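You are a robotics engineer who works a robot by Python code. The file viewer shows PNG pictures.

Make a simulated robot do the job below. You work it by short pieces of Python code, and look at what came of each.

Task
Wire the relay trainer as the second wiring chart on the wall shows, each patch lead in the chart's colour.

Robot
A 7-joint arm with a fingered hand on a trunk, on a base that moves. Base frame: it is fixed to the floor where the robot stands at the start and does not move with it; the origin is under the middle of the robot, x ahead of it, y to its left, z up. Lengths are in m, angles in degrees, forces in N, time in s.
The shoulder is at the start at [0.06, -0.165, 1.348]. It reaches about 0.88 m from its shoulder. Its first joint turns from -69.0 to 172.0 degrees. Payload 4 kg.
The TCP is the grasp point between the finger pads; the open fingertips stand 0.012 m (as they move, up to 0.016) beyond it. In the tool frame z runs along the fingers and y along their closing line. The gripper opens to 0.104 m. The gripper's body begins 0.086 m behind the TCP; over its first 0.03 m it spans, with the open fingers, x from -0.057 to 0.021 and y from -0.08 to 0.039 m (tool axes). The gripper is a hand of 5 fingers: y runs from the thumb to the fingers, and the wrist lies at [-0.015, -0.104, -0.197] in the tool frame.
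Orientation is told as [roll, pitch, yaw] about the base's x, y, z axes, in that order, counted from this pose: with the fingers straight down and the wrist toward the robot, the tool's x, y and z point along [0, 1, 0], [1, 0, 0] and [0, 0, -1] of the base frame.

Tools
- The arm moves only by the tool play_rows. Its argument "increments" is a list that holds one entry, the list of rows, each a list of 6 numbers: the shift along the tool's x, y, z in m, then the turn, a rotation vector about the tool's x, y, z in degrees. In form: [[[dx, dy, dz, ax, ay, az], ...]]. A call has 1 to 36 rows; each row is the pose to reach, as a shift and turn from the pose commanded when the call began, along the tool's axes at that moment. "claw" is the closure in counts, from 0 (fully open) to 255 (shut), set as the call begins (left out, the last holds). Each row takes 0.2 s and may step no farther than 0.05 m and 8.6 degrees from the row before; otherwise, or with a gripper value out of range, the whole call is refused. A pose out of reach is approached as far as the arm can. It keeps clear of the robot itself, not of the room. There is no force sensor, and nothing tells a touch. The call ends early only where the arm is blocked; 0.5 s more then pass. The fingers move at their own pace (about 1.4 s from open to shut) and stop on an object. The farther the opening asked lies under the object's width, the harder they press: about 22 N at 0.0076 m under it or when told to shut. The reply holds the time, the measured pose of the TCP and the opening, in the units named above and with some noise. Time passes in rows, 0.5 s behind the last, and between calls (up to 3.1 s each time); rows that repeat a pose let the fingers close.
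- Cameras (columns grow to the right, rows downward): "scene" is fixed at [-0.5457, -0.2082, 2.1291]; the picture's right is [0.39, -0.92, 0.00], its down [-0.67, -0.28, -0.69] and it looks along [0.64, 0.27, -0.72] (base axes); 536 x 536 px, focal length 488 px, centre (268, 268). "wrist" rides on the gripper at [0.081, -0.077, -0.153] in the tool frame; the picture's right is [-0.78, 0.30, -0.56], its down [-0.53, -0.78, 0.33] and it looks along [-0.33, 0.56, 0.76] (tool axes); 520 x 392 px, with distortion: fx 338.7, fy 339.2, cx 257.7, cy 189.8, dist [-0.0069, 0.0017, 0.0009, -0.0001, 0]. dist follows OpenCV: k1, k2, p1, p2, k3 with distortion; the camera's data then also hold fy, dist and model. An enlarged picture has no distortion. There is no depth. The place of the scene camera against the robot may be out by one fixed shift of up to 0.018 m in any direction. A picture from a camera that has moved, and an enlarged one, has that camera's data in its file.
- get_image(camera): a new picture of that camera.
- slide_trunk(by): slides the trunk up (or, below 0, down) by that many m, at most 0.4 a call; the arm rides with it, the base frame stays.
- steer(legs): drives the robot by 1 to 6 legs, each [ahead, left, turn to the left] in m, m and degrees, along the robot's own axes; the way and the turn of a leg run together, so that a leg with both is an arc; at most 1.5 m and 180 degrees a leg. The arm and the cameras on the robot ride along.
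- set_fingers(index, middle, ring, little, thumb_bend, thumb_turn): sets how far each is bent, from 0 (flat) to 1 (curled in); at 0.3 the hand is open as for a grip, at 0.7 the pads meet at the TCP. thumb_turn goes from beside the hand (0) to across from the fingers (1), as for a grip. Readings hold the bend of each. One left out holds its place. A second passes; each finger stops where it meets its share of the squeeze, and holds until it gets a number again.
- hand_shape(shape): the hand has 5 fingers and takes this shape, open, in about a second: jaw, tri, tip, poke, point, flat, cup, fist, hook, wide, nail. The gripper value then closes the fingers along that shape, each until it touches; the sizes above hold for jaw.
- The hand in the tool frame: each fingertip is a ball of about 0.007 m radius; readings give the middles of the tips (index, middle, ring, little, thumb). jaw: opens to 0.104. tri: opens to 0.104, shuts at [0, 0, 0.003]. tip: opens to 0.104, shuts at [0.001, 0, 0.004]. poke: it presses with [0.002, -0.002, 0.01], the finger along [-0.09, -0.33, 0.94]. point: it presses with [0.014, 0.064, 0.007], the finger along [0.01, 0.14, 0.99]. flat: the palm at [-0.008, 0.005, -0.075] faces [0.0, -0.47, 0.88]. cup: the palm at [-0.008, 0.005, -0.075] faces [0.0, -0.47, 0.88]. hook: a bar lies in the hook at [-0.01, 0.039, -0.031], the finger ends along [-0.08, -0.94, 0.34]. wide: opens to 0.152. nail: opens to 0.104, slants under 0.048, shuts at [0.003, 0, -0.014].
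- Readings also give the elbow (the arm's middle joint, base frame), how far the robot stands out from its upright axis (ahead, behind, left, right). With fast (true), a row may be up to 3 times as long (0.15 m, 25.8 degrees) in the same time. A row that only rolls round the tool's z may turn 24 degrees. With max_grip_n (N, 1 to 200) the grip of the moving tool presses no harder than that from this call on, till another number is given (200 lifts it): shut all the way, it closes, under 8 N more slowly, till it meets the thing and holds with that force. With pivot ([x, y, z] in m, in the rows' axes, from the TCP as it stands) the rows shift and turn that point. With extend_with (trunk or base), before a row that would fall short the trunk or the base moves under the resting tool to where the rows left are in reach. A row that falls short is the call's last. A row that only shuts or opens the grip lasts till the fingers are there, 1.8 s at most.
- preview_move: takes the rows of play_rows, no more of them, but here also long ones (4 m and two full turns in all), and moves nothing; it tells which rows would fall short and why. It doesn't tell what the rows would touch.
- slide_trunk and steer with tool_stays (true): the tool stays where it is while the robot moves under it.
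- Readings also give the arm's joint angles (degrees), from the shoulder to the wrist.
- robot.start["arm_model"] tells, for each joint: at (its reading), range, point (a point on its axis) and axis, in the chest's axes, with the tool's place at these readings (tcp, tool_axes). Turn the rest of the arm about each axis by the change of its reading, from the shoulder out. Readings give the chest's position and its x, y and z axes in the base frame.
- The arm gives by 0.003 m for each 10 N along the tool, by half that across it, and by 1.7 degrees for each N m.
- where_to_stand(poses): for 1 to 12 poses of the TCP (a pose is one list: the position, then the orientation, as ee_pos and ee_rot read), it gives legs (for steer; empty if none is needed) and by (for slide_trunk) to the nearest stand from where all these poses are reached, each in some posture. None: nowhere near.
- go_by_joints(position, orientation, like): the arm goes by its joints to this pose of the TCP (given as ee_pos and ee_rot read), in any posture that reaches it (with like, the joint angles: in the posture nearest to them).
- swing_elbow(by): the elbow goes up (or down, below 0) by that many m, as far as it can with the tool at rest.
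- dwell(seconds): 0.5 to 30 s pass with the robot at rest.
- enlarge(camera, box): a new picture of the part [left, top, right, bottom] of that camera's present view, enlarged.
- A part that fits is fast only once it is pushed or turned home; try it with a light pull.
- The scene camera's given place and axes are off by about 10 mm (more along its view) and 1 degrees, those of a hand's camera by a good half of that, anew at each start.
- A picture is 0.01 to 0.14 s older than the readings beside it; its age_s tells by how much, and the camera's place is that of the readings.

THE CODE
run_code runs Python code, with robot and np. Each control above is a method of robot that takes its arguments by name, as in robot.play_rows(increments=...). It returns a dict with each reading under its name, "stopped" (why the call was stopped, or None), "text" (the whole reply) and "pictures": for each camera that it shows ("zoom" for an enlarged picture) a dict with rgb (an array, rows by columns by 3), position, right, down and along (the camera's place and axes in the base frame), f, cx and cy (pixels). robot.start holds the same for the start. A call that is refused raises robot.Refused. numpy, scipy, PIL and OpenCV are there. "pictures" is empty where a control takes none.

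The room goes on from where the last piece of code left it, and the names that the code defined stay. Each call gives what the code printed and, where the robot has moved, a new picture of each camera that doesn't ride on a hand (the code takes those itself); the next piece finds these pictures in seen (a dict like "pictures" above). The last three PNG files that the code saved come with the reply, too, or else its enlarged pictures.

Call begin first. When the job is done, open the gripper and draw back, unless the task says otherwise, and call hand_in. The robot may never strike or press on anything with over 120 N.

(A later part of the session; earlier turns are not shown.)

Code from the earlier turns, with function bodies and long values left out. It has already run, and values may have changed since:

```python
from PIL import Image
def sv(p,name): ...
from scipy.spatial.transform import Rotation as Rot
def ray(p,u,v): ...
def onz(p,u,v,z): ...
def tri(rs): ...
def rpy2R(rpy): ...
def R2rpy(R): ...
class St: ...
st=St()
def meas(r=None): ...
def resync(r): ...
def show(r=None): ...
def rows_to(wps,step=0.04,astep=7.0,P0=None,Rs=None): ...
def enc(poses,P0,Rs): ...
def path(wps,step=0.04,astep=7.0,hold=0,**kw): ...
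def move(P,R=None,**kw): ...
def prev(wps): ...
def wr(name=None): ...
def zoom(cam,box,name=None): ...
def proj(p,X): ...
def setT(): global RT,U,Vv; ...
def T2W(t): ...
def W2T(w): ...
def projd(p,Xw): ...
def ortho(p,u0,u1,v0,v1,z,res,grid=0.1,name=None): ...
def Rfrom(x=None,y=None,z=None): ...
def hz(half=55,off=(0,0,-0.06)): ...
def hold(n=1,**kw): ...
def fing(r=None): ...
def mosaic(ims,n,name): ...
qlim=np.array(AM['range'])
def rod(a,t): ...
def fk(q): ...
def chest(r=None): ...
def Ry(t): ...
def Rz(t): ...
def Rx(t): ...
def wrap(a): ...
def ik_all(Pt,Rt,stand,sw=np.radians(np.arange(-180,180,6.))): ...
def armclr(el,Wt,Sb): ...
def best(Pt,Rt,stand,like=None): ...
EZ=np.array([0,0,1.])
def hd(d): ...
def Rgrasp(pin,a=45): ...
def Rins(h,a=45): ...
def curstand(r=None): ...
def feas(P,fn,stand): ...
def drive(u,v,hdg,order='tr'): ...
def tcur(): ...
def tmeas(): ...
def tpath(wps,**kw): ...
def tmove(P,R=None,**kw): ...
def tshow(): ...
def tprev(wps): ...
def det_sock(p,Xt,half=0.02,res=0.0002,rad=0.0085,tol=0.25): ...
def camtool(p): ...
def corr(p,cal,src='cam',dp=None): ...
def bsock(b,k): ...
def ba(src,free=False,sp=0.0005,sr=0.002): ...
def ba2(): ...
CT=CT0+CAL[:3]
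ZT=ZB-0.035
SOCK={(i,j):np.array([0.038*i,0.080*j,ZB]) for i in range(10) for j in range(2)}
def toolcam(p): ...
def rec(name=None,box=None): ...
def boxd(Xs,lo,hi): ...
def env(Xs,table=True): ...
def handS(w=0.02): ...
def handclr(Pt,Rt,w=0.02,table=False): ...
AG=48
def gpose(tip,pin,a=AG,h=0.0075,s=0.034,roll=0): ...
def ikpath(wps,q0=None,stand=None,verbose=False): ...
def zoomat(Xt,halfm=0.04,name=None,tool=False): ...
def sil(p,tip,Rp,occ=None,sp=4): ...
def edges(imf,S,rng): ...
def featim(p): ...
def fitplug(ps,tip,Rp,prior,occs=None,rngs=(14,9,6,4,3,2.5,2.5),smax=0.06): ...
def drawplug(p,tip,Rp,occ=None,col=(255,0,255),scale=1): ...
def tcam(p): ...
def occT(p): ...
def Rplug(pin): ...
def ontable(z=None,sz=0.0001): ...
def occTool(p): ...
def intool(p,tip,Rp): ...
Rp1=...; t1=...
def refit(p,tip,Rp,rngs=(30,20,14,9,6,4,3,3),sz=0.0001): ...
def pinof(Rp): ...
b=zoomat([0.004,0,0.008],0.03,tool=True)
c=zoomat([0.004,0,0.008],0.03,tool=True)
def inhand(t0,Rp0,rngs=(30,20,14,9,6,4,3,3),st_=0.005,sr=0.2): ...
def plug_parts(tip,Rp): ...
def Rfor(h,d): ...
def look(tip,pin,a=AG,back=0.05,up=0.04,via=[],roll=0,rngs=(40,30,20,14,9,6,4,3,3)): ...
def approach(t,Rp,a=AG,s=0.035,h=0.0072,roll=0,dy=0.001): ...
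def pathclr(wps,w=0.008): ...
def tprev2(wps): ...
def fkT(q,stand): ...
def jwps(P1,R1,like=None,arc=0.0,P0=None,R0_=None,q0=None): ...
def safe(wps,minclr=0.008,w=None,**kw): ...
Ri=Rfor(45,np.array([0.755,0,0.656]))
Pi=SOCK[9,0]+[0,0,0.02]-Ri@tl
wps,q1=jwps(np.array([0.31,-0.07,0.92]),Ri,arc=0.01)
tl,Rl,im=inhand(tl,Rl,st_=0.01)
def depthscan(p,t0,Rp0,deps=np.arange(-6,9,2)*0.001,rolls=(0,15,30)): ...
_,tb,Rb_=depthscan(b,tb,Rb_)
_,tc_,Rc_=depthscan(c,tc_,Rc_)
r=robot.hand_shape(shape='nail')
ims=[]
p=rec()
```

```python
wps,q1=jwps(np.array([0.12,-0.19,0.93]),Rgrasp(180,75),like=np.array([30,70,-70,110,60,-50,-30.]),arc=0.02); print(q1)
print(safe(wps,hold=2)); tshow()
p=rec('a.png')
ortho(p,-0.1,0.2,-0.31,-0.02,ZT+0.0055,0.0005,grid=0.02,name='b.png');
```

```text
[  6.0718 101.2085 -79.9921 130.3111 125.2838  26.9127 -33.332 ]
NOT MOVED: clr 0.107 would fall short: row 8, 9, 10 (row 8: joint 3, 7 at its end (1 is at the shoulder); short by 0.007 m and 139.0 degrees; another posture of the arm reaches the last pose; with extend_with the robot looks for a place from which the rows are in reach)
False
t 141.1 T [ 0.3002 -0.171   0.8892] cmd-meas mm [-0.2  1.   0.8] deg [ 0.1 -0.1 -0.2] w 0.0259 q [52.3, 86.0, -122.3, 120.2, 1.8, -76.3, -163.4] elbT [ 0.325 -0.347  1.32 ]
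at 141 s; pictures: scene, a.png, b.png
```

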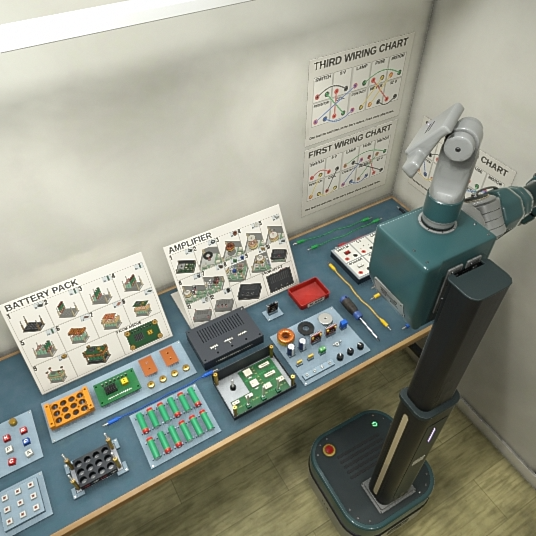

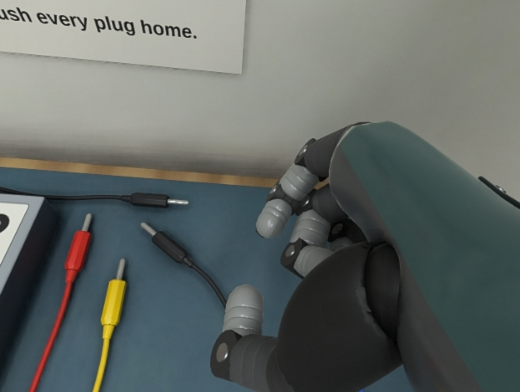

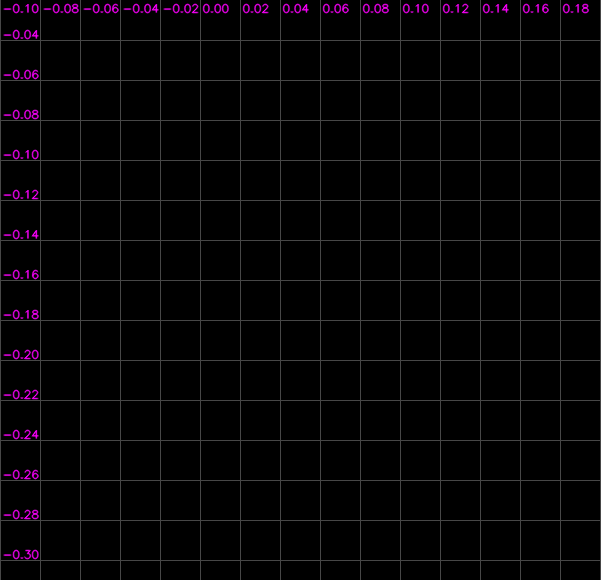

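```python
def preview(wps):
    poses=rows_to([(T2W(P),RT@R) for P,R in wps],0.15,25)
    while len(poses)>36: poses=poses[:-1][::2]+[poses[-1]]
    rows=np.array(enc(poses,st.P,st.R)); pv=np.zeros(3)
    for r in rows:
        v=r[3:]; n=np.linalg.norm(v)
        if n>1e-6:
            cand=[v,v-360*v/n]; r[3:]=min(cand,key=lambda c:np.linalg.norm(c-pv))
        pv=r[3:].copy()
    try: return robot.preview_move(increments=[rows.tolist()])['text'].split('\n')[0]
    except robot.Refused as e: return 'refused '+str(e)
def safe(wps,minclr=0.008,w=None,**kw):
    c=pathclr(wps,st.last['grip_width'] if w is None else w); txt=preview(wps)
    if c<minclr or 'every row' not in txt: print('NOT MOVED: clr',round(c,3),txt); return False
    return tpath(wps,**kw)
def routes(P1,R1,arc=0.0):
    stand=curstand(); q0=np.array(st.last['joint angles']); P0,R0_=tcur(); P1=np.array(P1,float)
    qs,el,Wt,Sb=ik_all(P1,R1,stand); out=[]
    if len(qs)==0: return out
    mar=np.minimum(qs-qlim[:,0],qlim[:,1]-qs).min(1)
    cost=np.abs(qs-q0).sum(1)+6*np.maximum(28-mar,0)+3000*np.maximum(0.03-armclr(el,Wt,Sb),0); picked=[]
    for i in np.argsort(cost):
        if all(np.abs(qs[i]-x).max()>90 for x in picked): picked.append(qs[i])
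        if len(picked)>=4: break
    for q1 in picked:
        n=max(2,int(np.abs(q1-q0).max()/20)+1)
        out.append(([(P0+(P1-P0)*s+EZ*arc*np.sin(np.pi*s),fkT(q0+(q1-q0)*s,stand)[1] if s<1 else R1) for s in np.linspace(0,1,n+1)[1:]],q1))
    rv=Rot.from_matrix(R0_.T@R1).as_rotvec(); n=max(2,int(np.degrees(np.linalg.norm(rv))/20)+1)
    geo=([(P0+(P1-P0)*s+EZ*arc*np.sin(np.pi*s),R0_@Rot.from_rotvec(rv*s).as_matrix()) for s in np.linspace(0,1,n+1)[1:]],None)
    return [geo]+out if np.degrees(np.linalg.norm(rv))<120 else out+[geo]
def goto(P1,R1,arc=0.0,then=[],minclr=0.012,**kw):
    for wps,q1 in routes(P1,R1,arc):
        wps=wps+then; c=pathclr(wps,st.last['grip_width'])
        if c<minclr: print(' route clr',round(c,3)); continue
        txt=preview(wps)
        if 'every row' in txt: return tpath(wps,**kw)
        print(' route',q1,txt[:110])
    print('NO ROUTE'); return False
print(goto([0.12,-0.19,0.93],Rgrasp(180,75),arc=0.02,hold=2)); tshow()
p=rec('a.png')
ortho(p,-0.1,0.2,-0.31,-0.02,ZT+0.0055,0.0005,grid=0.02,name='b.png');
```

```text
route None would fall short: row 5, 6 (row 5: joint 1, 7 at its end (1 is at the shoulder); short by 0.026 m and 15.0 deg
True
t 151.2 T [ 0.1189 -0.1915  0.9292] cmd-meas mm [1.1 1.5 0.8] deg [-0.   0.1 -0.3] w 0.0259 q [51.1, 104.0, -118.4, 132.2, 140.4, 19.3, -54.3] elbT [ 0.317 -0.427  1.376]
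at 151 s; pictures: scene, a.png, b.png
```

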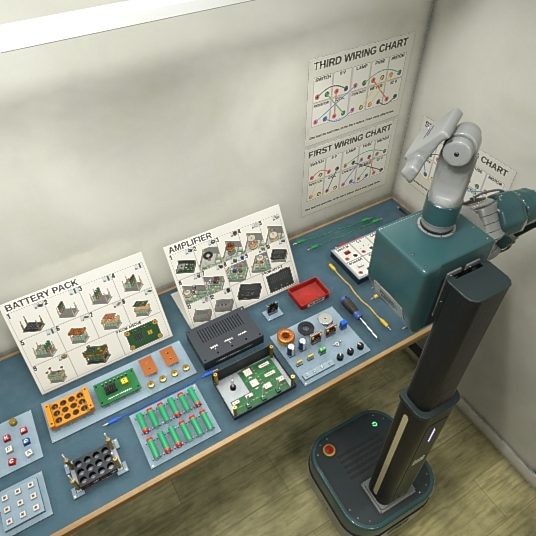

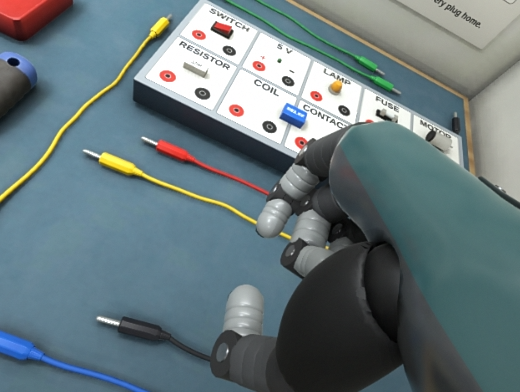

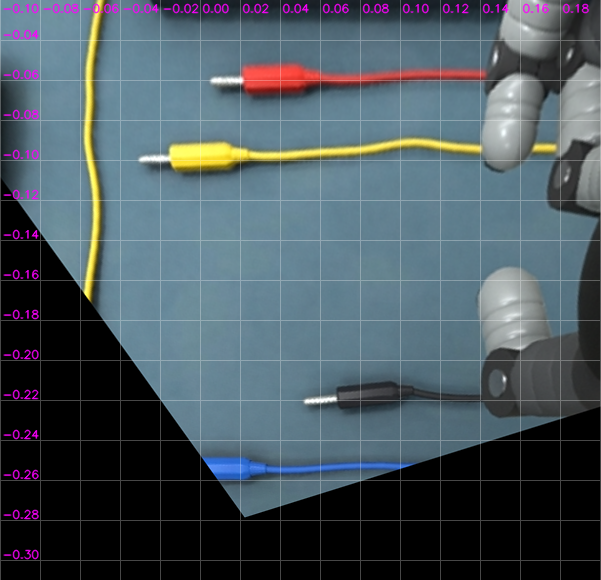

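```python
_handS_tip=handS
def handS(w=0.02):
    H=_handS_tip(w)
    if st.last['shape']=='nail':
        t=min(w,0.045)/2+0.0075
        ch=[[(0.003,t,-0.014,0.007),(0.004,t+0.0165,-0.016,0.0078),(0.007,0.044+(t-0.01)*0.45,-0.035,0.0085),(0.011,0.0325,-0.074,0.012)],
            [(0.002,-t,-0.0148,0.008),(0.002,-t-0.021,-0.0205,0.009),(0.003,-0.044-(t-0.011)*0.2,-0.0475,0.0115),(0.004,-0.025,-0.087,0.016)]]
        out=[]
        for c in ch:
            c=np.array(c)
            for a,b in zip(c[:-1],c[1:]): out+=[a+(b-a)*s for s in (0,0.33,0.66)]
            out.append(c[-1])
        H[:20]=out
    return H
def pinch(): return np.array([0.0028,0,-0.0145]) if st.last['shape']=='nail' else np.array([0.0007,0,0.0035])
def gpose(tip,pin,a=AG,h=0.0075,s=0.034,roll=0):
    R=Rgrasp(pin,abs(a))
    if a<0: R=R@np.diag([-1,-1,1.])
    R=Rot.from_rotvec(hd(pin)*np.radians(roll)).as_matrix()@R
    c=np.array([tip[0],tip[1],ZT+h])-s*hd(pin)
    return c-R@pinch(),R
def ontable(z=None,sz=0.0001):
    z=ZT+0.0055 if z is None else z
    return lambda t,R: np.r_[(t[2]-z)/sz,R[2,2]/0.003,R[2,1]/2]
hold(4,claw=200); fing()
tip,Rp,im0=look([0.052,-0.2205],186,a=90,back=0.03,up=0.03)
P,R=gpose(tip,pinof(Rp),90,0.0085,0.032)
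tpath([(P+[0,0,0.02],R),(P+[0,0,0.003],R)],step=0.015,hold=2); tshow(); fing()
a=zoomat([0.01,0,-0.012],0.03,tool=True); tip,Rp,info,im1=refit(a,tip,Rp,(14,9,6,4,3,3)); print(tip,pinof(Rp),info)
P,R=gpose(tip,pinof(Rp),90,0.0085,0.032)
for dz in (0.001,0,-0.001,-0.002):
    tmove(P+[0,0,dz],R,hold=2); tshow(); fing()
b=zoomat([0.01,0,-0.012],0.03,tool=True)
mosaic([im0,im1,b['rgb']],3,'a.png')
```

```text
nail w 0.0226 bend [0.71, 0.93, 0.95, 0.96, 0.5, 1.0] tips [[0.0031, 0.0187, -0.0129], [-0.0089, -0.0045, -0.0472], [-0.0254, -0.007, -0.0559], [-0.0371, -0.0072, -0.061], [0.0014, -0.0188, -0.0149]]
look [ 0.0508 -0.2194  0.8056] -174.2 {'n': 166, 'inl': 0.91, 'med': 0.2}
t 155.6 T [ 0.0858 -0.2164  0.7963] cmd-meas mm [-0.4  0.5  0.7] deg [ 0.1  0.1 -0.6] w 0.0233 q [34.0, 73.7, -120.2, 118.6, 137.2, 51.3, -59.6] elbT [ 0.31  -0.32   1.243] 
nail w 0.0233 bend [0.72, 0.93, 0.95, 0.96, 0.5, 1.0] tips [[0.0029, 0.0197, -0.0139], [-0.0089, -0.0045, -0.0472], [-0.0254, -0.007, -0.0559], [-0.0371, -0.0072, -0.061], [0.0014, -0.0188, -0.0149]]
[ 0.0524 -0.2208  0.8056] -174.02018378784564 {'n': 160, 'inl': 0.81, 'med': 0.52}
t 156.3 T [ 0.0866 -0.2185  0.796 ] cmd-meas mm [ 0.5  1.3 -1. ] deg [ 0.1  0.1 -0.4] w 0.0233 q [33.8, 73.8, -120.2, 118.3, 136.6, 51.1, -59.1] elbT [ 0.31  -0.32   1.243] 
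nail w 0.0233 bend [0.72, 0.93, 0.95, 0.96, 0.5, 1.0] tips [[0.0029, 0.0197, -0.0139], [-0.0089, -0.0045, -0.0472], [-0.0254, -0.007, -0.0559], [-0.0371, -0.0072, -0.061], [0.0014, -0.0188, -0.0149]]
t 157.0 T [ 0.0863 -0.2182  0.7937] cmd-meas mm [0.8 1.1 0.3] deg [ 0.1  0.1 -0.4] w 0.0233 q [33.7, 73.5, -120.2, 118.0, 136.6, 51.2, -59.0] elbT [ 0.311 -0.318  1.244] 
nail w 0.0233 bend [0.72, 0.93, 0.95, 0.96, 0.5, 1.0] tips [[0.0029, 0.0197, -0.0139], [-0.0089, -0.0045, -0.0472], [-0.0254, -0.007, -0.0559], [-0.0371, -0.0072, -0.061], [0.0014, -0.0188, -0.0149]]
t 157.7 T [ 0.0872 -0.2172  0.7936] cmd-meas mm [-0.1  0.  -0.6] deg [-0.   0.1 -0.4] w 0.0233 q [33.7, 73.5, -120.2, 117.8, 136.5, 51.1, -58.8] elbT [ 0.311 -0.318  1.243] 
nail w 0.0233 bend [0.72, 0.93, 0.95, 0.96, 0.5, 1.0] tips [[0.0029, 0.0197, -0.0139], [-0.0089, -0.0045, -0.0472], [-0.0254, -0.007, -0.0559], [-0.0371, -0.0072, -0.061], [0.0014, -0.0188, -0.0149]]
t 158.4 T [ 0.087  -0.2171  0.7932] cmd-meas mm [ 0.1 -0.1 -1.2] deg [-0.   0.1 -0.4] w 0.0234 q [33.6, 73.4, -120.1, 117.7, 136.5, 51.1, -58.8] elbT [ 0.307 -0.317  1.24 ] 
nail w 0.0234 bend [0.72, 0.93, 0.95, 0.96, 0.5, 1.0] tips [[0.0029, 0.0197, -0.0139], [-0.0089, -0.0045, -0.0472], [-0.0254, -0.007, -0.0559], [-0.0371, -0.0072, -0.061], [0.0014, -0.0188, -0.0149]]
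at 158 s; pictures: scene, a.png
```

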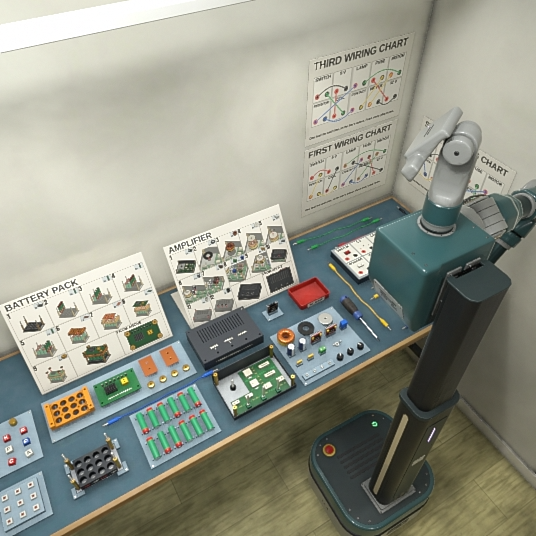

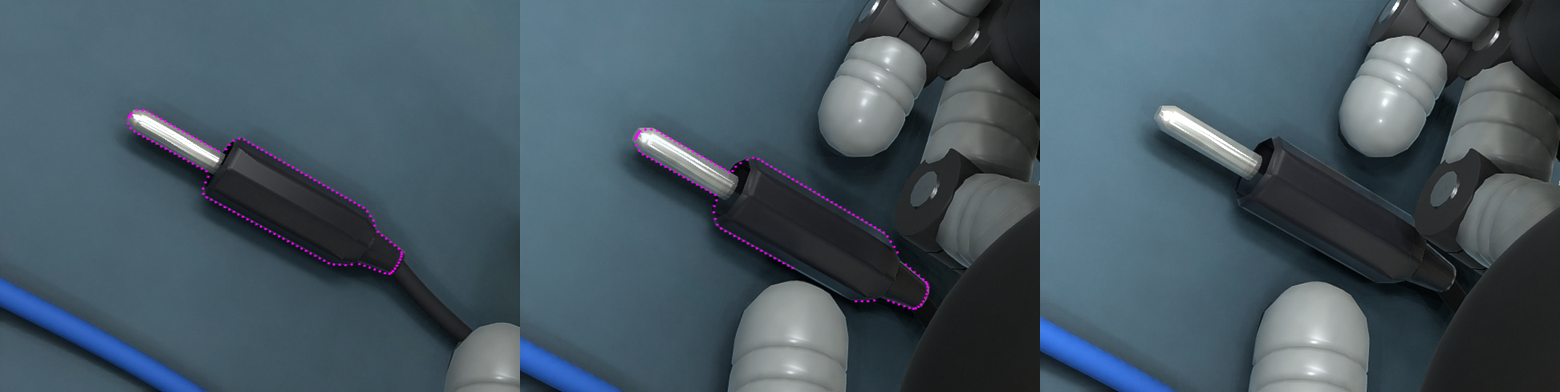

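```python
def inhand(t0,Rp0,rngs=(20,14,9,6,4,3,3),st_=0.005,sr=0.2,fix=None):
    d=zoomat(t0-0.024*Rp0[:,2],0.024,tool=True); st.ih=d
    t2,Rp2,info=fitplug([toolcam(d)],t0,Rp0,lambda t,R:np.r_[(t-t0)/st_,Rot.from_matrix(Rp0.T@R).as_rotvec()/np.array([sr,sr,0.5])],[occTool(d)],rngs=rngs)
    ti,tt=d['tips'][0],d['tips'][4]; m=(ti+tt)/2; dd=Rp2[:,2]; s=(t2-m)@dd; off=t2-s*dd-m
    up=np.cross([0,1,0],dd); up/=np.linalg.norm(up)
    print('tip',np.round(t2*1000,1),'dy',round(dd[1],3),'a',np.degrees(np.arctan2(dd[0],dd[2])).round(1),'s',(s*1000).round(1),'off up,y',(off@up*1000).round(1),(off[1]*1000).round(1),'gap',(np.linalg.norm(ti-tt)*1000).round(1),'w',st.last['grip_width'],info)
    return t2,Rp2,drawplug(toolcam(d),t2,Rp2,occTool(d))
tl,Rl=R.T@(tip-P-[0,0,-0.001]),R.T@Rp
hold(1,claw=255,max_grip_n=5); fing(); hold(4); fing()
tl,Rl,im0=inhand(tl,Rl)
tmove(P+[0,0,0.016],R,step=0.008,hold=3); fing()
tl,Rl,im1=inhand(tl,Rl)
hold(15); fing()
tl,Rl,im2=inhand(tl,Rl)
mosaic([im0,im1,im2],3,'a.png')
```

```text
nail w 0.0146 bend [0.74, 0.93, 0.95, 0.96, 0.5, 1.0] tips [[0.0024, 0.0131, -0.0142], [-0.0089, -0.0045, -0.0472], [-0.0254, -0.007, -0.0559], [-0.0371, -0.0072, -0.061], [0.0012, -0.0146, -0.0155]]
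nail w 0.0084 bend [0.75, 0.98, 1.0, 1.0, 0.5, 1.0] tips [[0.0048, 0.0099, -0.0141], [-0.0088, -0.0039, -0.0553], [-0.0246, -0.0069, -0.0628], [-0.0357, -0.0073, -0.0678], [0.0033, -0.0132, -0.0159]]
tip [ 36.6  -0.5 -14.5] dy 0.043 a 89.4 s 32.6 off up,y -0.2 -0.3 gap 23.2 w 0.0084 {'n': 153, 'inl': 0.87, 'med': 0.1}
nail w 0.0078 bend [0.75, 1.0, 1.0, 1.0, 0.5, 1.0] tips [[0.0048, 0.0099, -0.0141], [-0.0098, -0.0031, -0.0564], [-0.0254, -0.0063, -0.0635], [-0.0363, -0.0065, -0.0689], [0.0033, -0.0132, -0.0159]]
tip [34.4  2.9 -7.4] dy 0.084 a 85.7 s 31.1 off up,y -5.3 1.9 gap 23.2 w 0.0078 {'n': 159, 'inl': 0.61, 'med': 0.54}
nail w 0.0074 bend [0.75, 1.0, 1.0, 1.0, 0.5, 1.0] tips [[0.0043, 0.0092, -0.0141], [-0.0098, -0.0031, -0.0564], [-0.025, -0.0041, -0.0641], [-0.0363, -0.0065, -0.0689], [0.0033, -0.0132, -0.0159]]
tip [34.7  1.6 -8.4] dy 0.052 a 87.2 s 31.3 off up,y -5.0 1.9 gap 22.5 w 0.0074 {'n': 161, 'inl': 0.62, 'med': 0.47}
at 165 s; pictures: scene, a.png
```

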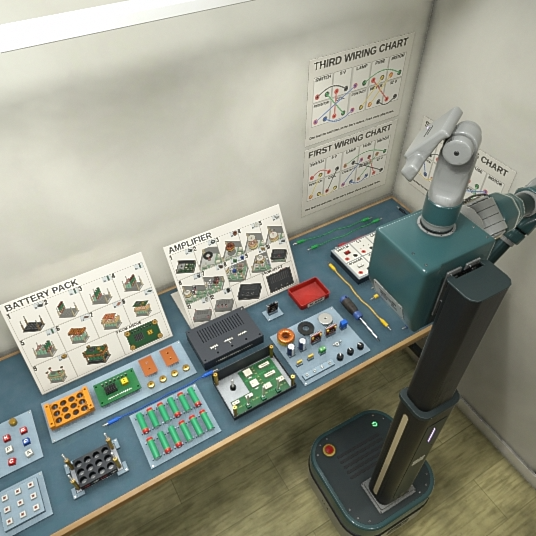

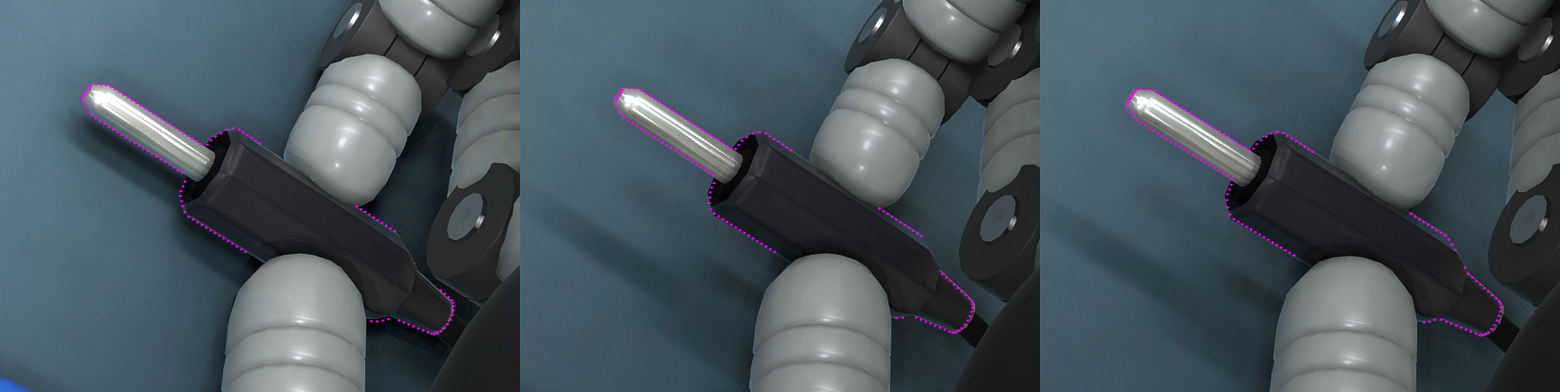

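```python
def onx(p,u,v,x):
    o,d=ray(toolcam(p),u,v); return o+d*(x-o[0])/d[0]
print('mid DIP shut',onx(st.ih,488,222,-0.0025),'open',onx(b,405,190,-0.0025))
print('idx DIP',onx(st.ih,352,22,0.011),'mid PIP',onx(st.ih,497,48,-0.002))
p=zoomat([0,0,-0.025],0.045,'a.png',tool=True)
```

```text
mid DIP shut [-0.0025 -0.0023 -0.0389] open [-0.0025  0.0029 -0.0313]
idx DIP [ 0.011   0.0234 -0.0192] mid PIP [-0.002   0.0225 -0.0329]
at 165 s; pictures: a.png
```

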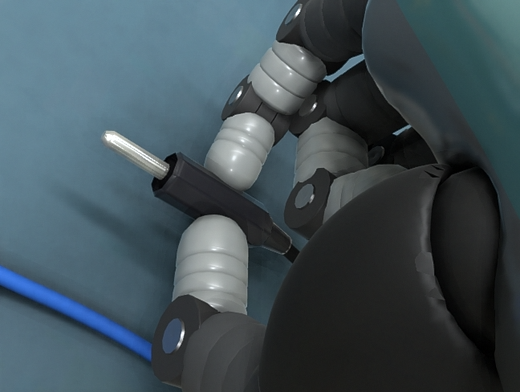

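```python
tmove(P+[0,0,0.0005],R,step=0.008,hold=1); hold(3,claw=200); fing()
tmove(P+[0,0,0.08],R,hold=1)
hold(6,claw=228); fing()
ims=[]
for bnd in (1.0,0.9,0.85,0.8,0.75,0.7):
    r=robot.set_fingers(middle=bnd,ring=bnd); st.last=r; fing()
    ims.append(zoomat([0,0,-0.02],0.04,tool=True)['rgb'])
mosaic(ims,3,'a.png')
```

```text
nail w 0.0232 bend [0.72, 0.93, 0.95, 0.96, 0.5, 1.0] tips [[0.0027, 0.0188, -0.0139], [-0.0097, -0.0038, -0.0467], [-0.0251, -0.0074, -0.0563], [-0.0372, -0.0077, -0.0617], [0.0028, -0.0196, -0.015]]
nail w 0.0122 bend [0.74, 0.93, 0.95, 0.96, 0.5, 1.0] tips [[0.0021, 0.0134, -0.0139], [-0.0097, -0.0038, -0.0467], [-0.0252, -0.007, -0.0556], [-0.0356, -0.0076, -0.0623], [0.002, -0.0148, -0.0151]]
fingers w 0.0113 bend [0.74, 0.97, 0.98, 0.96, 0.5, 1.0] tips [[0.0021, 0.0134, -0.0139], [-0.0088, -0.0034, -0.0534], [-0.0246, -0.0081, -0.0594], [-0.0363, -0.0078, -0.0614], [0.002, -0.0148, -0.0151]]
fingers w 0.0113 bend [0.74, 0.95, 0.95, 0.96, 0.5, 1.0] tips [[0.0021, 0.0134, -0.0139], [-0.0083, -0.0083, -0.0499], [-0.0245, -0.0101, -0.0548], [-0.0363, -0.0078, -0.0614], [0.002, -0.0148, -0.0151]]
fingers w 0.0115 bend [0.74, 0.92, 0.92, 0.96, 0.5, 1.0] tips [[0.0021, 0.0134, -0.0139], [-0.0089, -0.009, -0.0445], [-0.0248, -0.0119, -0.0495], [-0.0367, -0.0084, -0.062], [0.002, -0.0148, -0.0151]]
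fingers w 0.0115 bend [0.74, 0.9, 0.89, 0.96, 0.5, 1.0] tips [[0.0021, 0.0134, -0.0139], [-0.0092, -0.0084, -0.0399], [-0.0253, -0.0097, -0.0444], [-0.0367, -0.0084, -0.062], [0.002, -0.0148, -0.0151]]
fingers w 0.0115 bend [0.74, 0.87, 0.87, 0.96, 0.5, 1.0] tips [[0.0021, 0.0134, -0.0139], [-0.0099, -0.0066, -0.0346], [-0.0248, -0.0096, -0.0398], [-0.0367, -0.0084, -0.062], [0.002, -0.0148, -0.0151]]
fingers w 0.0115 bend [0.74, 0.84, 0.83, 0.96, 0.5, 1.0] tips [[0.0021, 0.0134, -0.0139], [-0.0089, -0.0052, -0.0284], [-0.0247, -0.007, -0.0324], [-0.0367, -0.0084, -0.062], [0.002, -0.0148, -0.0151]]
at 179 s; pictures: scene, a.png
```

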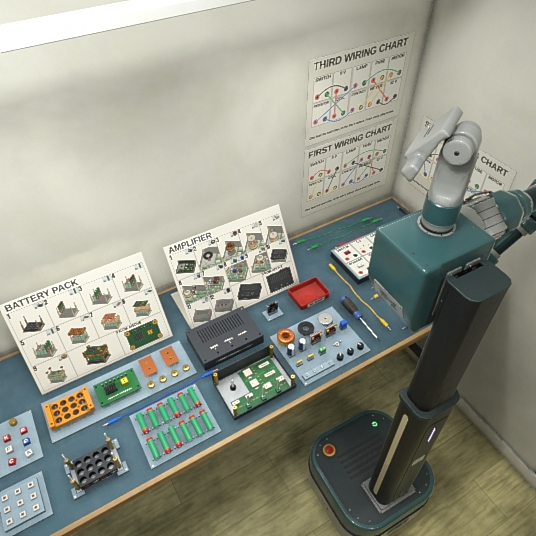

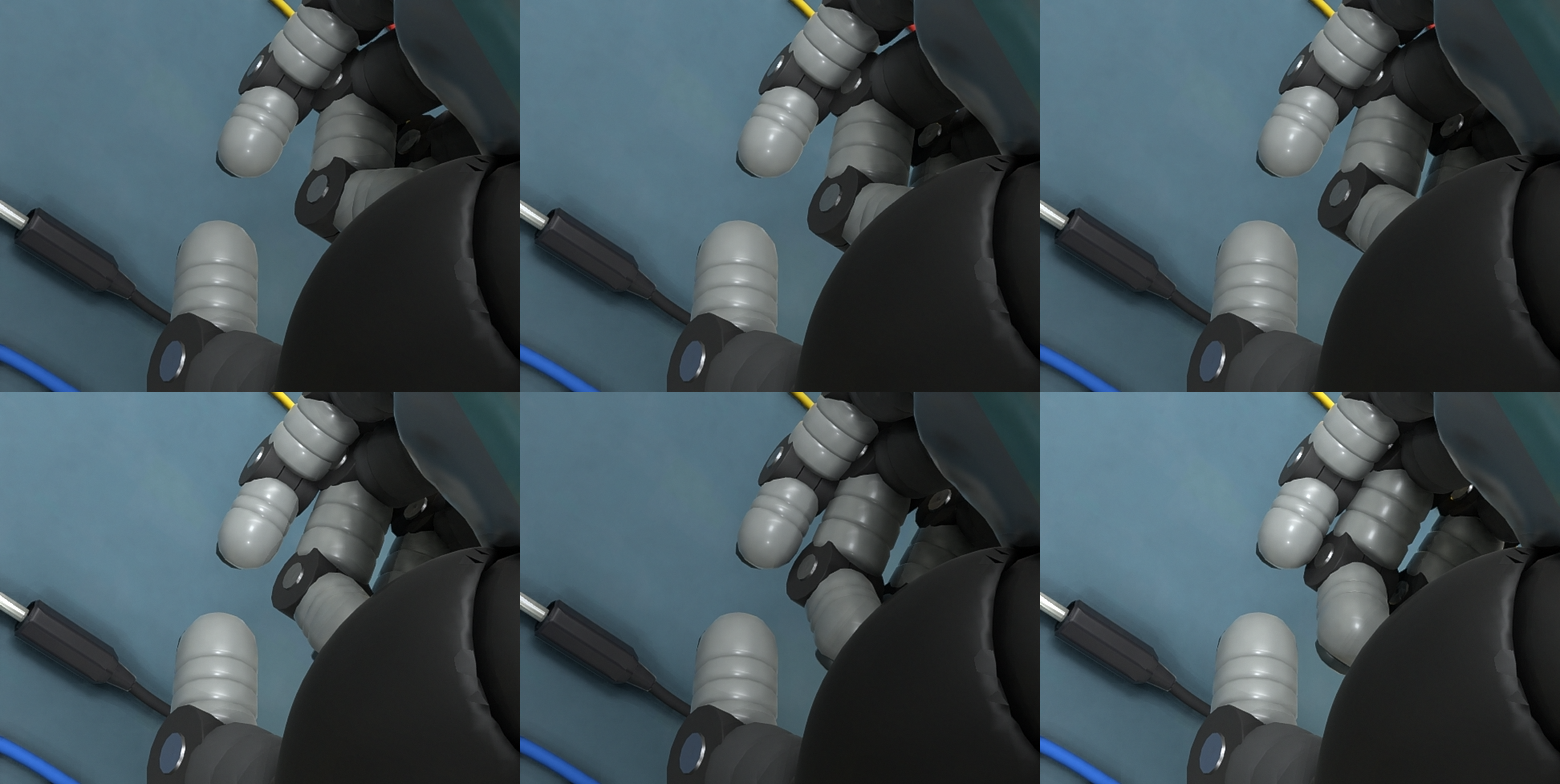

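```python
hold(8); fing()
ims=[]
for bnd in (0.6,0.55,0.5,0.45,0.4,0.3):
    r=robot.set_fingers(middle=bnd,ring=bnd); st.last=r; fing(); hold(3); fing()
    ims.append(zoomat([0,0,-0.01],0.045,tool=True)['rgb'])
mosaic(ims,3,'a.png')
```

```text
fingers w 0.0114 bend [0.74, 0.81, 0.81, 0.96, 0.5, 1.0] tips [[0.0021, 0.0134, -0.0139], [-0.0096, -0.0062, -0.0208], [-0.0253, -0.0063, -0.0268], [-0.0367, -0.0084, -0.062], [0.0029, -0.0143, -0.0148]]
fingers w 0.0115 bend [0.74, 0.78, 0.77, 0.96, 0.5, 1.0] tips [[0.0021, 0.0134, -0.0139], [-0.01, 0.0001, -0.0154], [-0.0261, -0.0009, -0.0192], [-0.0367, -0.0084, -0.062], [0.0029, -0.0143, -0.0148]]
fingers w 0.0116 bend [0.74, 0.73, 0.73, 0.96, 0.5, 1.0] tips [[0.0021, 0.0134, -0.0139], [-0.0121, 0.0082, -0.0093], [-0.0266, 0.0075, -0.0122], [-0.0367, -0.0084, -0.062], [0.0015, -0.0142, -0.0146]]
fingers w 0.0112 bend [0.74, 0.64, 0.67, 0.96, 0.5, 1.0] tips [[0.0024, 0.0117, -0.0136], [-0.0112, 0.0185, -0.0018], [-0.0273, 0.0183, -0.007], [-0.0367, -0.0084, -0.062], [0.0033, -0.0134, -0.0142]]
fingers w 0.0112 bend [0.74, 0.59, 0.62, 0.96, 0.5, 1.0] tips [[0.0024, 0.0117, -0.0136], [-0.0103, 0.0243, 0.0021], [-0.027, 0.0209, -0.0034], [-0.0367, -0.0084, -0.062], [0.0023, -0.0135, -0.0138]]
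fingers w 0.0115 bend [0.74, 0.5, 0.52, 0.96, 0.5, 1.0] tips [[0.0024, 0.0117, -0.0136], [-0.0115, 0.0332, 0.0046], [-0.0267, 0.0315, 0.0], [-0.0367, -0.0084, -0.062], [0.0015, -0.0138, -0.0152]]
fingers w 0.0109 bend [0.74, 0.5, 0.5, 0.96, 0.5, 1.0] tips [[0.0024, 0.0117, -0.0136], [-0.0115, 0.0332, 0.0046], [-0.0267, 0.0333, -0.0006], [-0.0367, -0.0084, -0.062], [0.0024, -0.0137, -0.0151]]
fingers w 0.0117 bend [0.74, 0.45, 0.45, 0.96, 0.5, 1.0] tips [[0.0024, 0.0117, -0.0136], [-0.0113, 0.0387, 0.004], [-0.0275, 0.0398, -0.0001], [-0.0367, -0.0084, -0.062], [0.0018, -0.0139, -0.015]]
fingers w 0.0117 bend [0.74, 0.45, 0.45, 0.96, 0.5, 1.0] tips [[0.0024, 0.0117, -0.0136], [-0.0113, 0.0387, 0.004], [-0.0275, 0.0398, -0.0001], [-0.0367, -0.0084, -0.062], [0.0018, -0.0139, -0.015]]
fingers w 0.0117 bend [0.74, 0.4, 0.4, 0.96, 0.5, 1.0] tips [[0.0024, 0.0117, -0.0136], [-0.0118, 0.0462, 0.0041], [-0.0272, 0.0458, -0.0006], [-0.0367, -0.0084, -0.062], [0.0018, -0.0139, -0.015]]
fingers w 0.0111 bend [0.74, 0.4, 0.4, 0.96, 0.5, 1.0] tips [[0.0024, 0.0117, -0.0136], [-0.0118, 0.0462, 0.0041], [-0.0277, 0.047, 0.0006], [-0.0367, -0.0084, -0.062], [0.0018, -0.0139, -0.015]]
fingers w 0.0111 bend [0.74, 0.3, 0.34, 0.96, 0.5, 1.0] tips [[0.0024, 0.0117, -0.0136], [-0.0106, 0.0589, 0.0048], [-0.0277, 0.0546, 0.0001], [-0.0367, -0.0084, -0.062], [0.0018, -0.0139, -0.015]]
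fingers w 0.0114 bend [0.74, 0.3, 0.3, 0.96, 0.5, 1.0] tips [[0.0024, 0.0117, -0.0136], [-0.0106, 0.0589, 0.0048], [-0.0286, 0.0587, 0.0006], [-0.0367, -0.0084, -0.062], [0.0018, -0.0139, -0.015]]
at 193 s; pictures: scene, a.png
```

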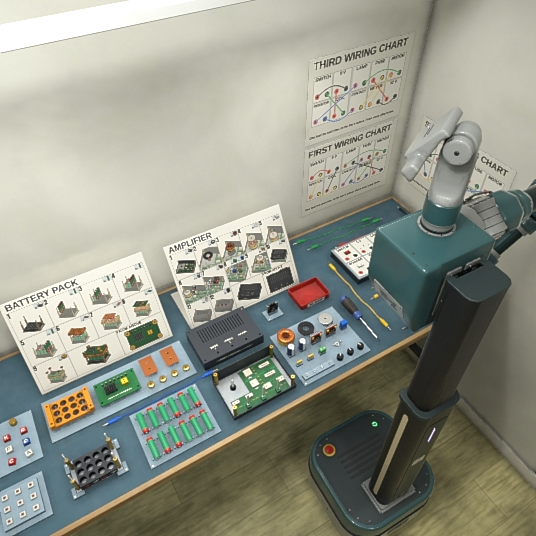

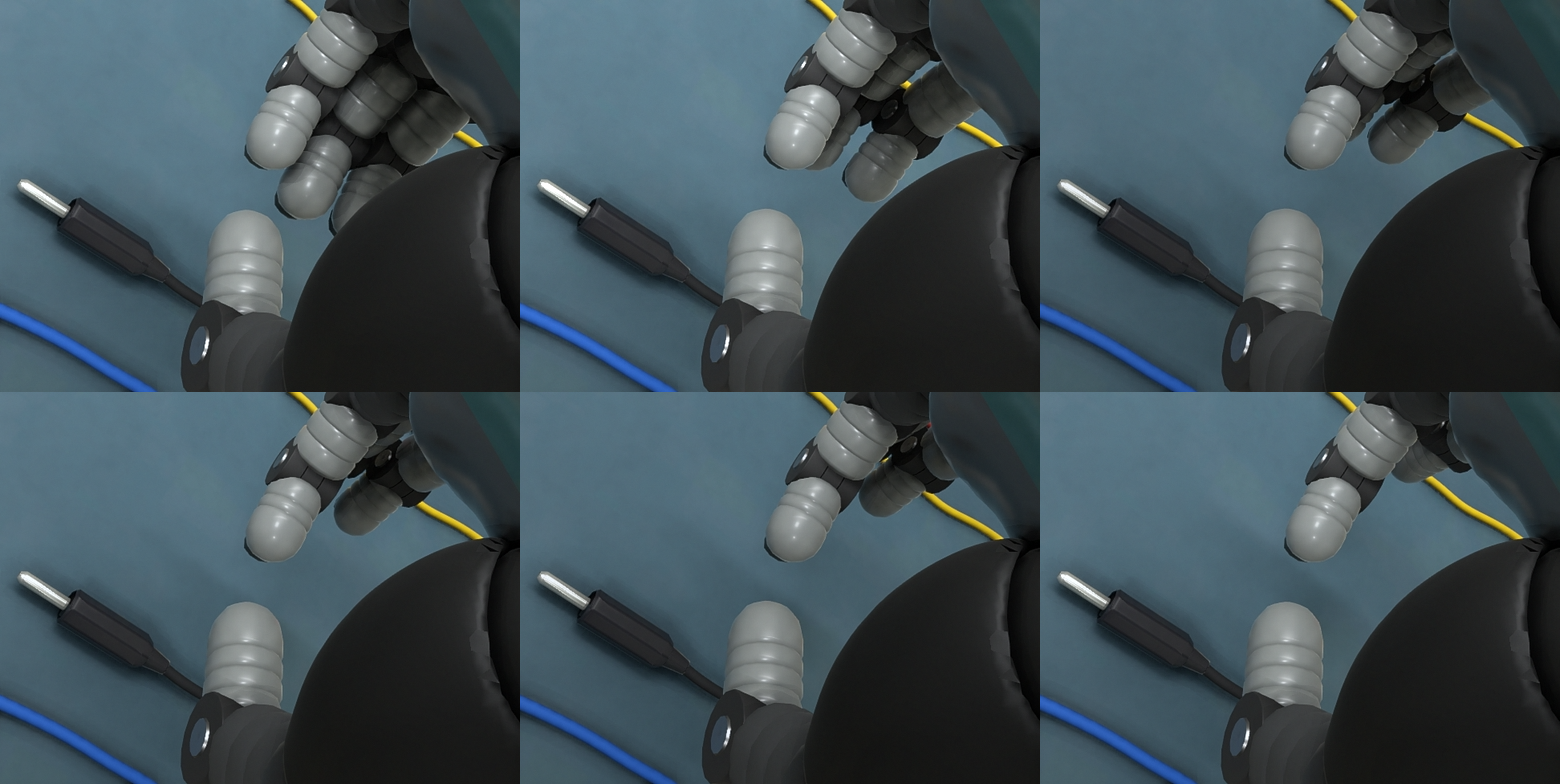

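```python
r=robot.hand_shape(shape='nail'); st.last=r; hold(5,claw=200,max_grip_n=12); fing()
def isnail(): return st.last['shape'] in ('nail','fingers')
def handS(w=0.02):
    H=_handS_tip(w)
    if isnail():
        t=min(w,0.045)/2+0.0075
        ch=[[(0.003,t,-0.014,0.007),(0.004,t+0.0155,-0.017,0.0078),(0.007,0.044+(t-0.01)*0.45,-0.035,0.0085),(0.011,0.0325,-0.074,0.012)],
            [(0.002,-t,-0.0148,0.008),(0.002,-t-0.021,-0.0205,0.009),(0.003,-0.044-(t-0.011)*0.2,-0.0475,0.0115),(0.004,-0.025,-0.087,0.016)]]
        out=[]
        for c in ch:
            c=np.array(c)
            for a,b in zip(c[:-1],c[1:]): out+=[a+(b-a)*s for s in (0,0.33,0.66)]
            out.append(c[-1])
        H[:20]=out
    return H
def pinch(): return np.array([0.0028,0,-0.0145]) if isnail() else np.array([0.0007,0,0.0035])
def gpose(tip,pin,a=AG,h=0.0075,s=0.034,roll=0):
    R=Rgrasp(pin,abs(a))
    if a<0: R=R@np.diag([-1,-1,1.])
    R=Rot.from_rotvec(hd(pin)*np.radians(roll)).as_matrix()@R
    c=np.array([tip[0],tip[1],ZT+h])-s*hd(pin)
    return c-R@pinch(),R
P,R=gpose(tip,pinof(Rp),-90)
print(goto(P-0.06*hd(pinof(Rp))+[0,0,0.06],R,arc=0.05,hold=2)); tshow()
p=rec('a.png')
```

```text
nail w 0.0222 bend [0.72, 0.93, 0.95, 0.96, 0.5, 1.0] tips [[0.0029, 0.0183, -0.0129], [-0.0104, -0.0039, -0.0466], [-0.0252, -0.0071, -0.057], [-0.0367, -0.0084, -0.062], [0.0025, -0.0188, -0.0149]]
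True
t 204.0 T [ 0.1412 -0.2118  0.8534] cmd-meas mm [ 1.9  0.5 -0.4] deg [ 0.1 -0.1 -0. ] w 0.0222 q [11.5, 67.0, -53.7, 111.3, -108.7, 95.6, 32.5] elbT [ 0.291 -0.332  1.199]
at 204 s; pictures: scene, a.png
```

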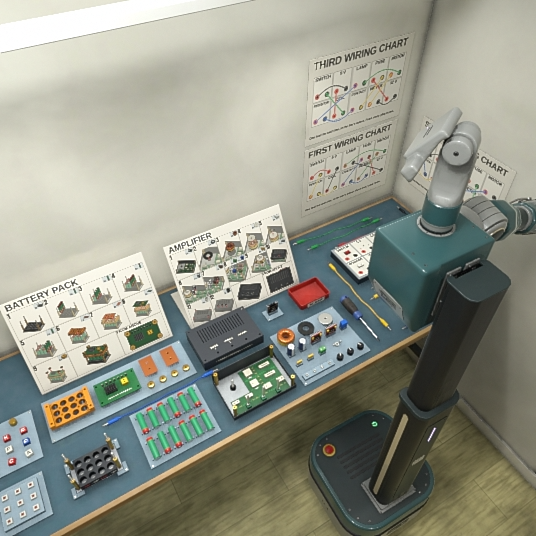

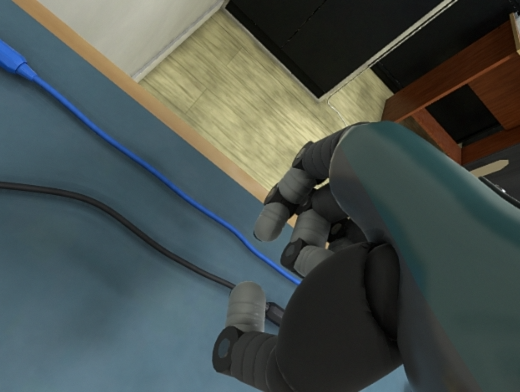

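```python
def lookpose(tip,pin,a,back=0.04,up=0.035,roll=0):
    P,R=gpose(tip,pin,a,roll=roll)
    return (P-back*hd(pin)+[0,0,up] if a>0 else P+(back+0.022)*hd(pin)+[0,0,up]),R
def locate(tip,pin,rngs=(40,30,20,14,9,6,4,3,3)):
    t=np.array([tip[0],tip[1],ZT+0.0055]); p=zoomat(t-0.027*hd(pin),0.035)
    t,Rp,info,im=refit(p,t,Rplug(pin),rngs); print('look',t,round(pinof(Rp),1),info)
    return t,Rp,im
tmove(*lookpose(tip,pinof(Rp),-90),hold=2); tshow()
tip,Rp,im0=locate(tip,pinof(Rp))
P,R=gpose(tip,pinof(Rp),-90,0.0065,0.034); P=P+R@[0,0.001,0]
tpath([(P+[0,0,0.025],R),(P+[0,0,0.004],R)],step=0.015,hold=2); tshow()
a=zoomat([0.003,0,-0.012],0.03,tool=True); t_,Rp_,info,im1=refit(a,tip,Rp,(9,6,4,3,3)); print(t_,pinof(Rp_),info)
mosaic([im0,im1],2,'a.png')
```

```text
t 205.4 T [ 0.0209 -0.2259  0.8296] cmd-meas mm [ 0.9  1.9 -1.6] deg [ 0.1 -0.1 -0. ] w 0.0222 q [12.8, 50.3, -59.4, 113.4, -116.2, 100.9, 48.2] elbT [ 0.236 -0.308  1.119] 
look [ 0.0491 -0.2195  0.8056] -179.2 {'n': 165, 'inl': 0.84, 'med': 0.17}
t 207.8 T [ 0.0792 -0.2214  0.795 ] cmd-meas mm [1.2 1.3 1. ] deg [ 0.1 -0.3 -0.6] w 0.0222 q [10.3, 55.5, -57.2, 105.2, -114.1, 92.9, 40.2] elbT [ 0.26  -0.324  1.138] 
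[ 0.0497 -0.2201  0.8057] -179.44600515990442 {'n': 137, 'inl': 0.89, 'med': 0.54}
at 208 s; pictures: scene, a.png
```

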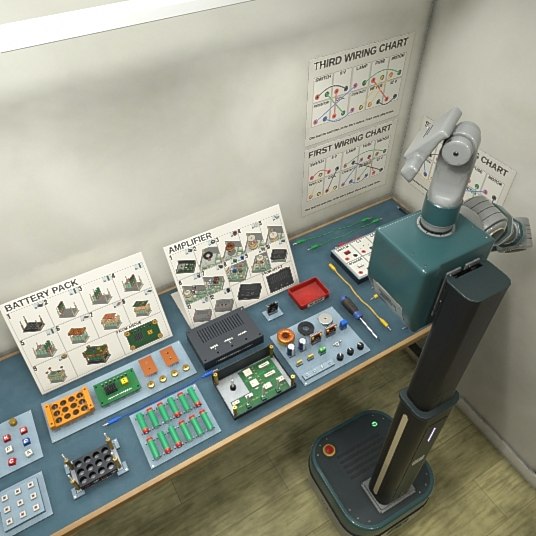

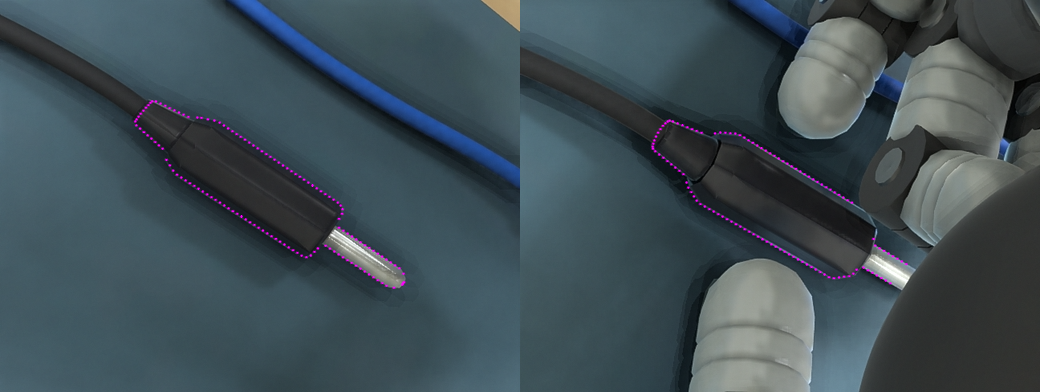

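```python
P,R=gpose(t_,pinof(Rp_),-90,0.0065,0.034); P=P+R@[0,0.001,0]
tmove(P,R,hold=2); hold(5,claw=255,max_grip_n=5); fing()
def hz2(hm=0.035): return zoomat([0.003,0,-0.008],hm,tool=True)
ims=[hz2()['rgb']]
tmove(P+[0,0,0.016],R,step=0.008); tmove(P+[0.01,0.02,0.055],R,step=0.015,hold=1); fing(); ims.append(hz2()['rgb'])
r=robot.set_fingers(middle=0.7); st.last=r; fing()
for i in range(7):
    hold(3); fing(); ims.append(hz2()['rgb'])
mosaic(ims,3,'a.png')
```

```text
nail w 0.0078 bend [0.75, 0.95, 0.97, 0.98, 0.5, 1.0] tips [[0.0038, 0.0104, -0.0146], [-0.0088, -0.004, -0.0497], [-0.0243, -0.0064, -0.0585], [-0.0356, -0.0078, -0.063], [0.0034, -0.0131, -0.016]]
nail w 0.0067 bend [0.75, 1.0, 1.0, 1.0, 0.5, 1.0] tips [[0.0038, 0.0104, -0.0146], [-0.009, -0.0025, -0.0568], [-0.0243, -0.0057, -0.0642], [-0.037, -0.006, -0.0692], [0.0027, -0.0122, -0.0154]]
fingers w 0.0071 bend [0.75, 0.97, 1.0, 1.0, 0.5, 1.0] tips [[0.0038, 0.0104, -0.0146], [-0.0096, -0.0027, -0.0529], [-0.0248, -0.0056, -0.0637], [-0.037, -0.006, -0.0692], [0.0027, -0.0122, -0.0154]]
fingers w 0.0071 bend [0.75, 0.96, 1.0, 1.0, 0.5, 1.0] tips [[0.0038, 0.0104, -0.0146], [-0.0085, -0.0037, -0.052], [-0.0248, -0.0056, -0.0637], [-0.037, -0.006, -0.0692], [0.0027, -0.0122, -0.0154]]
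fingers w 0.0071 bend [0.75, 0.96, 1.0, 1.0, 0.5, 1.0] tips [[0.0038, 0.0104, -0.0146], [-0.0085, -0.0037, -0.052], [-0.0248, -0.0056, -0.0637], [-0.037, -0.006, -0.0692], [0.0027, -0.0122, -0.0154]]
fingers w 0.0071 bend [0.75, 0.96, 1.0, 1.0, 0.5, 1.0] tips [[0.0038, 0.0104, -0.0146], [-0.0085, -0.0037, -0.052], [-0.0248, -0.0056, -0.0637], [-0.037, -0.006, -0.0692], [0.0027, -0.0122, -0.0154]]
fingers w 0.0071 bend [0.75, 0.96, 1.0, 1.0, 0.5, 1.0] tips [[0.0038, 0.0104, -0.0146], [-0.0085, -0.0037, -0.052], [-0.0248, -0.0056, -0.0637], [-0.037, -0.006, -0.0692], [0.0027, -0.0122, -0.0154]]
fingers w 0.0071 bend [0.75, 0.96, 1.0, 1.0, 0.5, 1.0] tips [[0.0038, 0.0104, -0.0146], [-0.0085, -0.0037, -0.052], [-0.0248, -0.0056, -0.0637], [-0.037, -0.006, -0.0692], [0.0027, -0.0122, -0.0154]]
fingers w 0.0071 bend [0.75, 0.96, 1.0, 1.0, 0.5, 1.0] tips [[0.0038, 0.0104, -0.0146], [-0.0085, -0.0037, -0.052], [-0.0248, -0.0056, -0.0637], [-0.037, -0.006, -0.0692], [0.0027, -0.0122, -0.0154]]
fingers w 0.0071 bend [0.75, 0.96, 1.0, 1.0, 0.5, 1.0] tips [[0.0038, 0.0104, -0.0146], [-0.0085, -0.0037, -0.052], [-0.0248, -0.0056, -0.0637], [-0.037, -0.006, -0.0692], [0.0027, -0.0122, -0.0154]]
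at 218 s; pictures: scene, a.png
```

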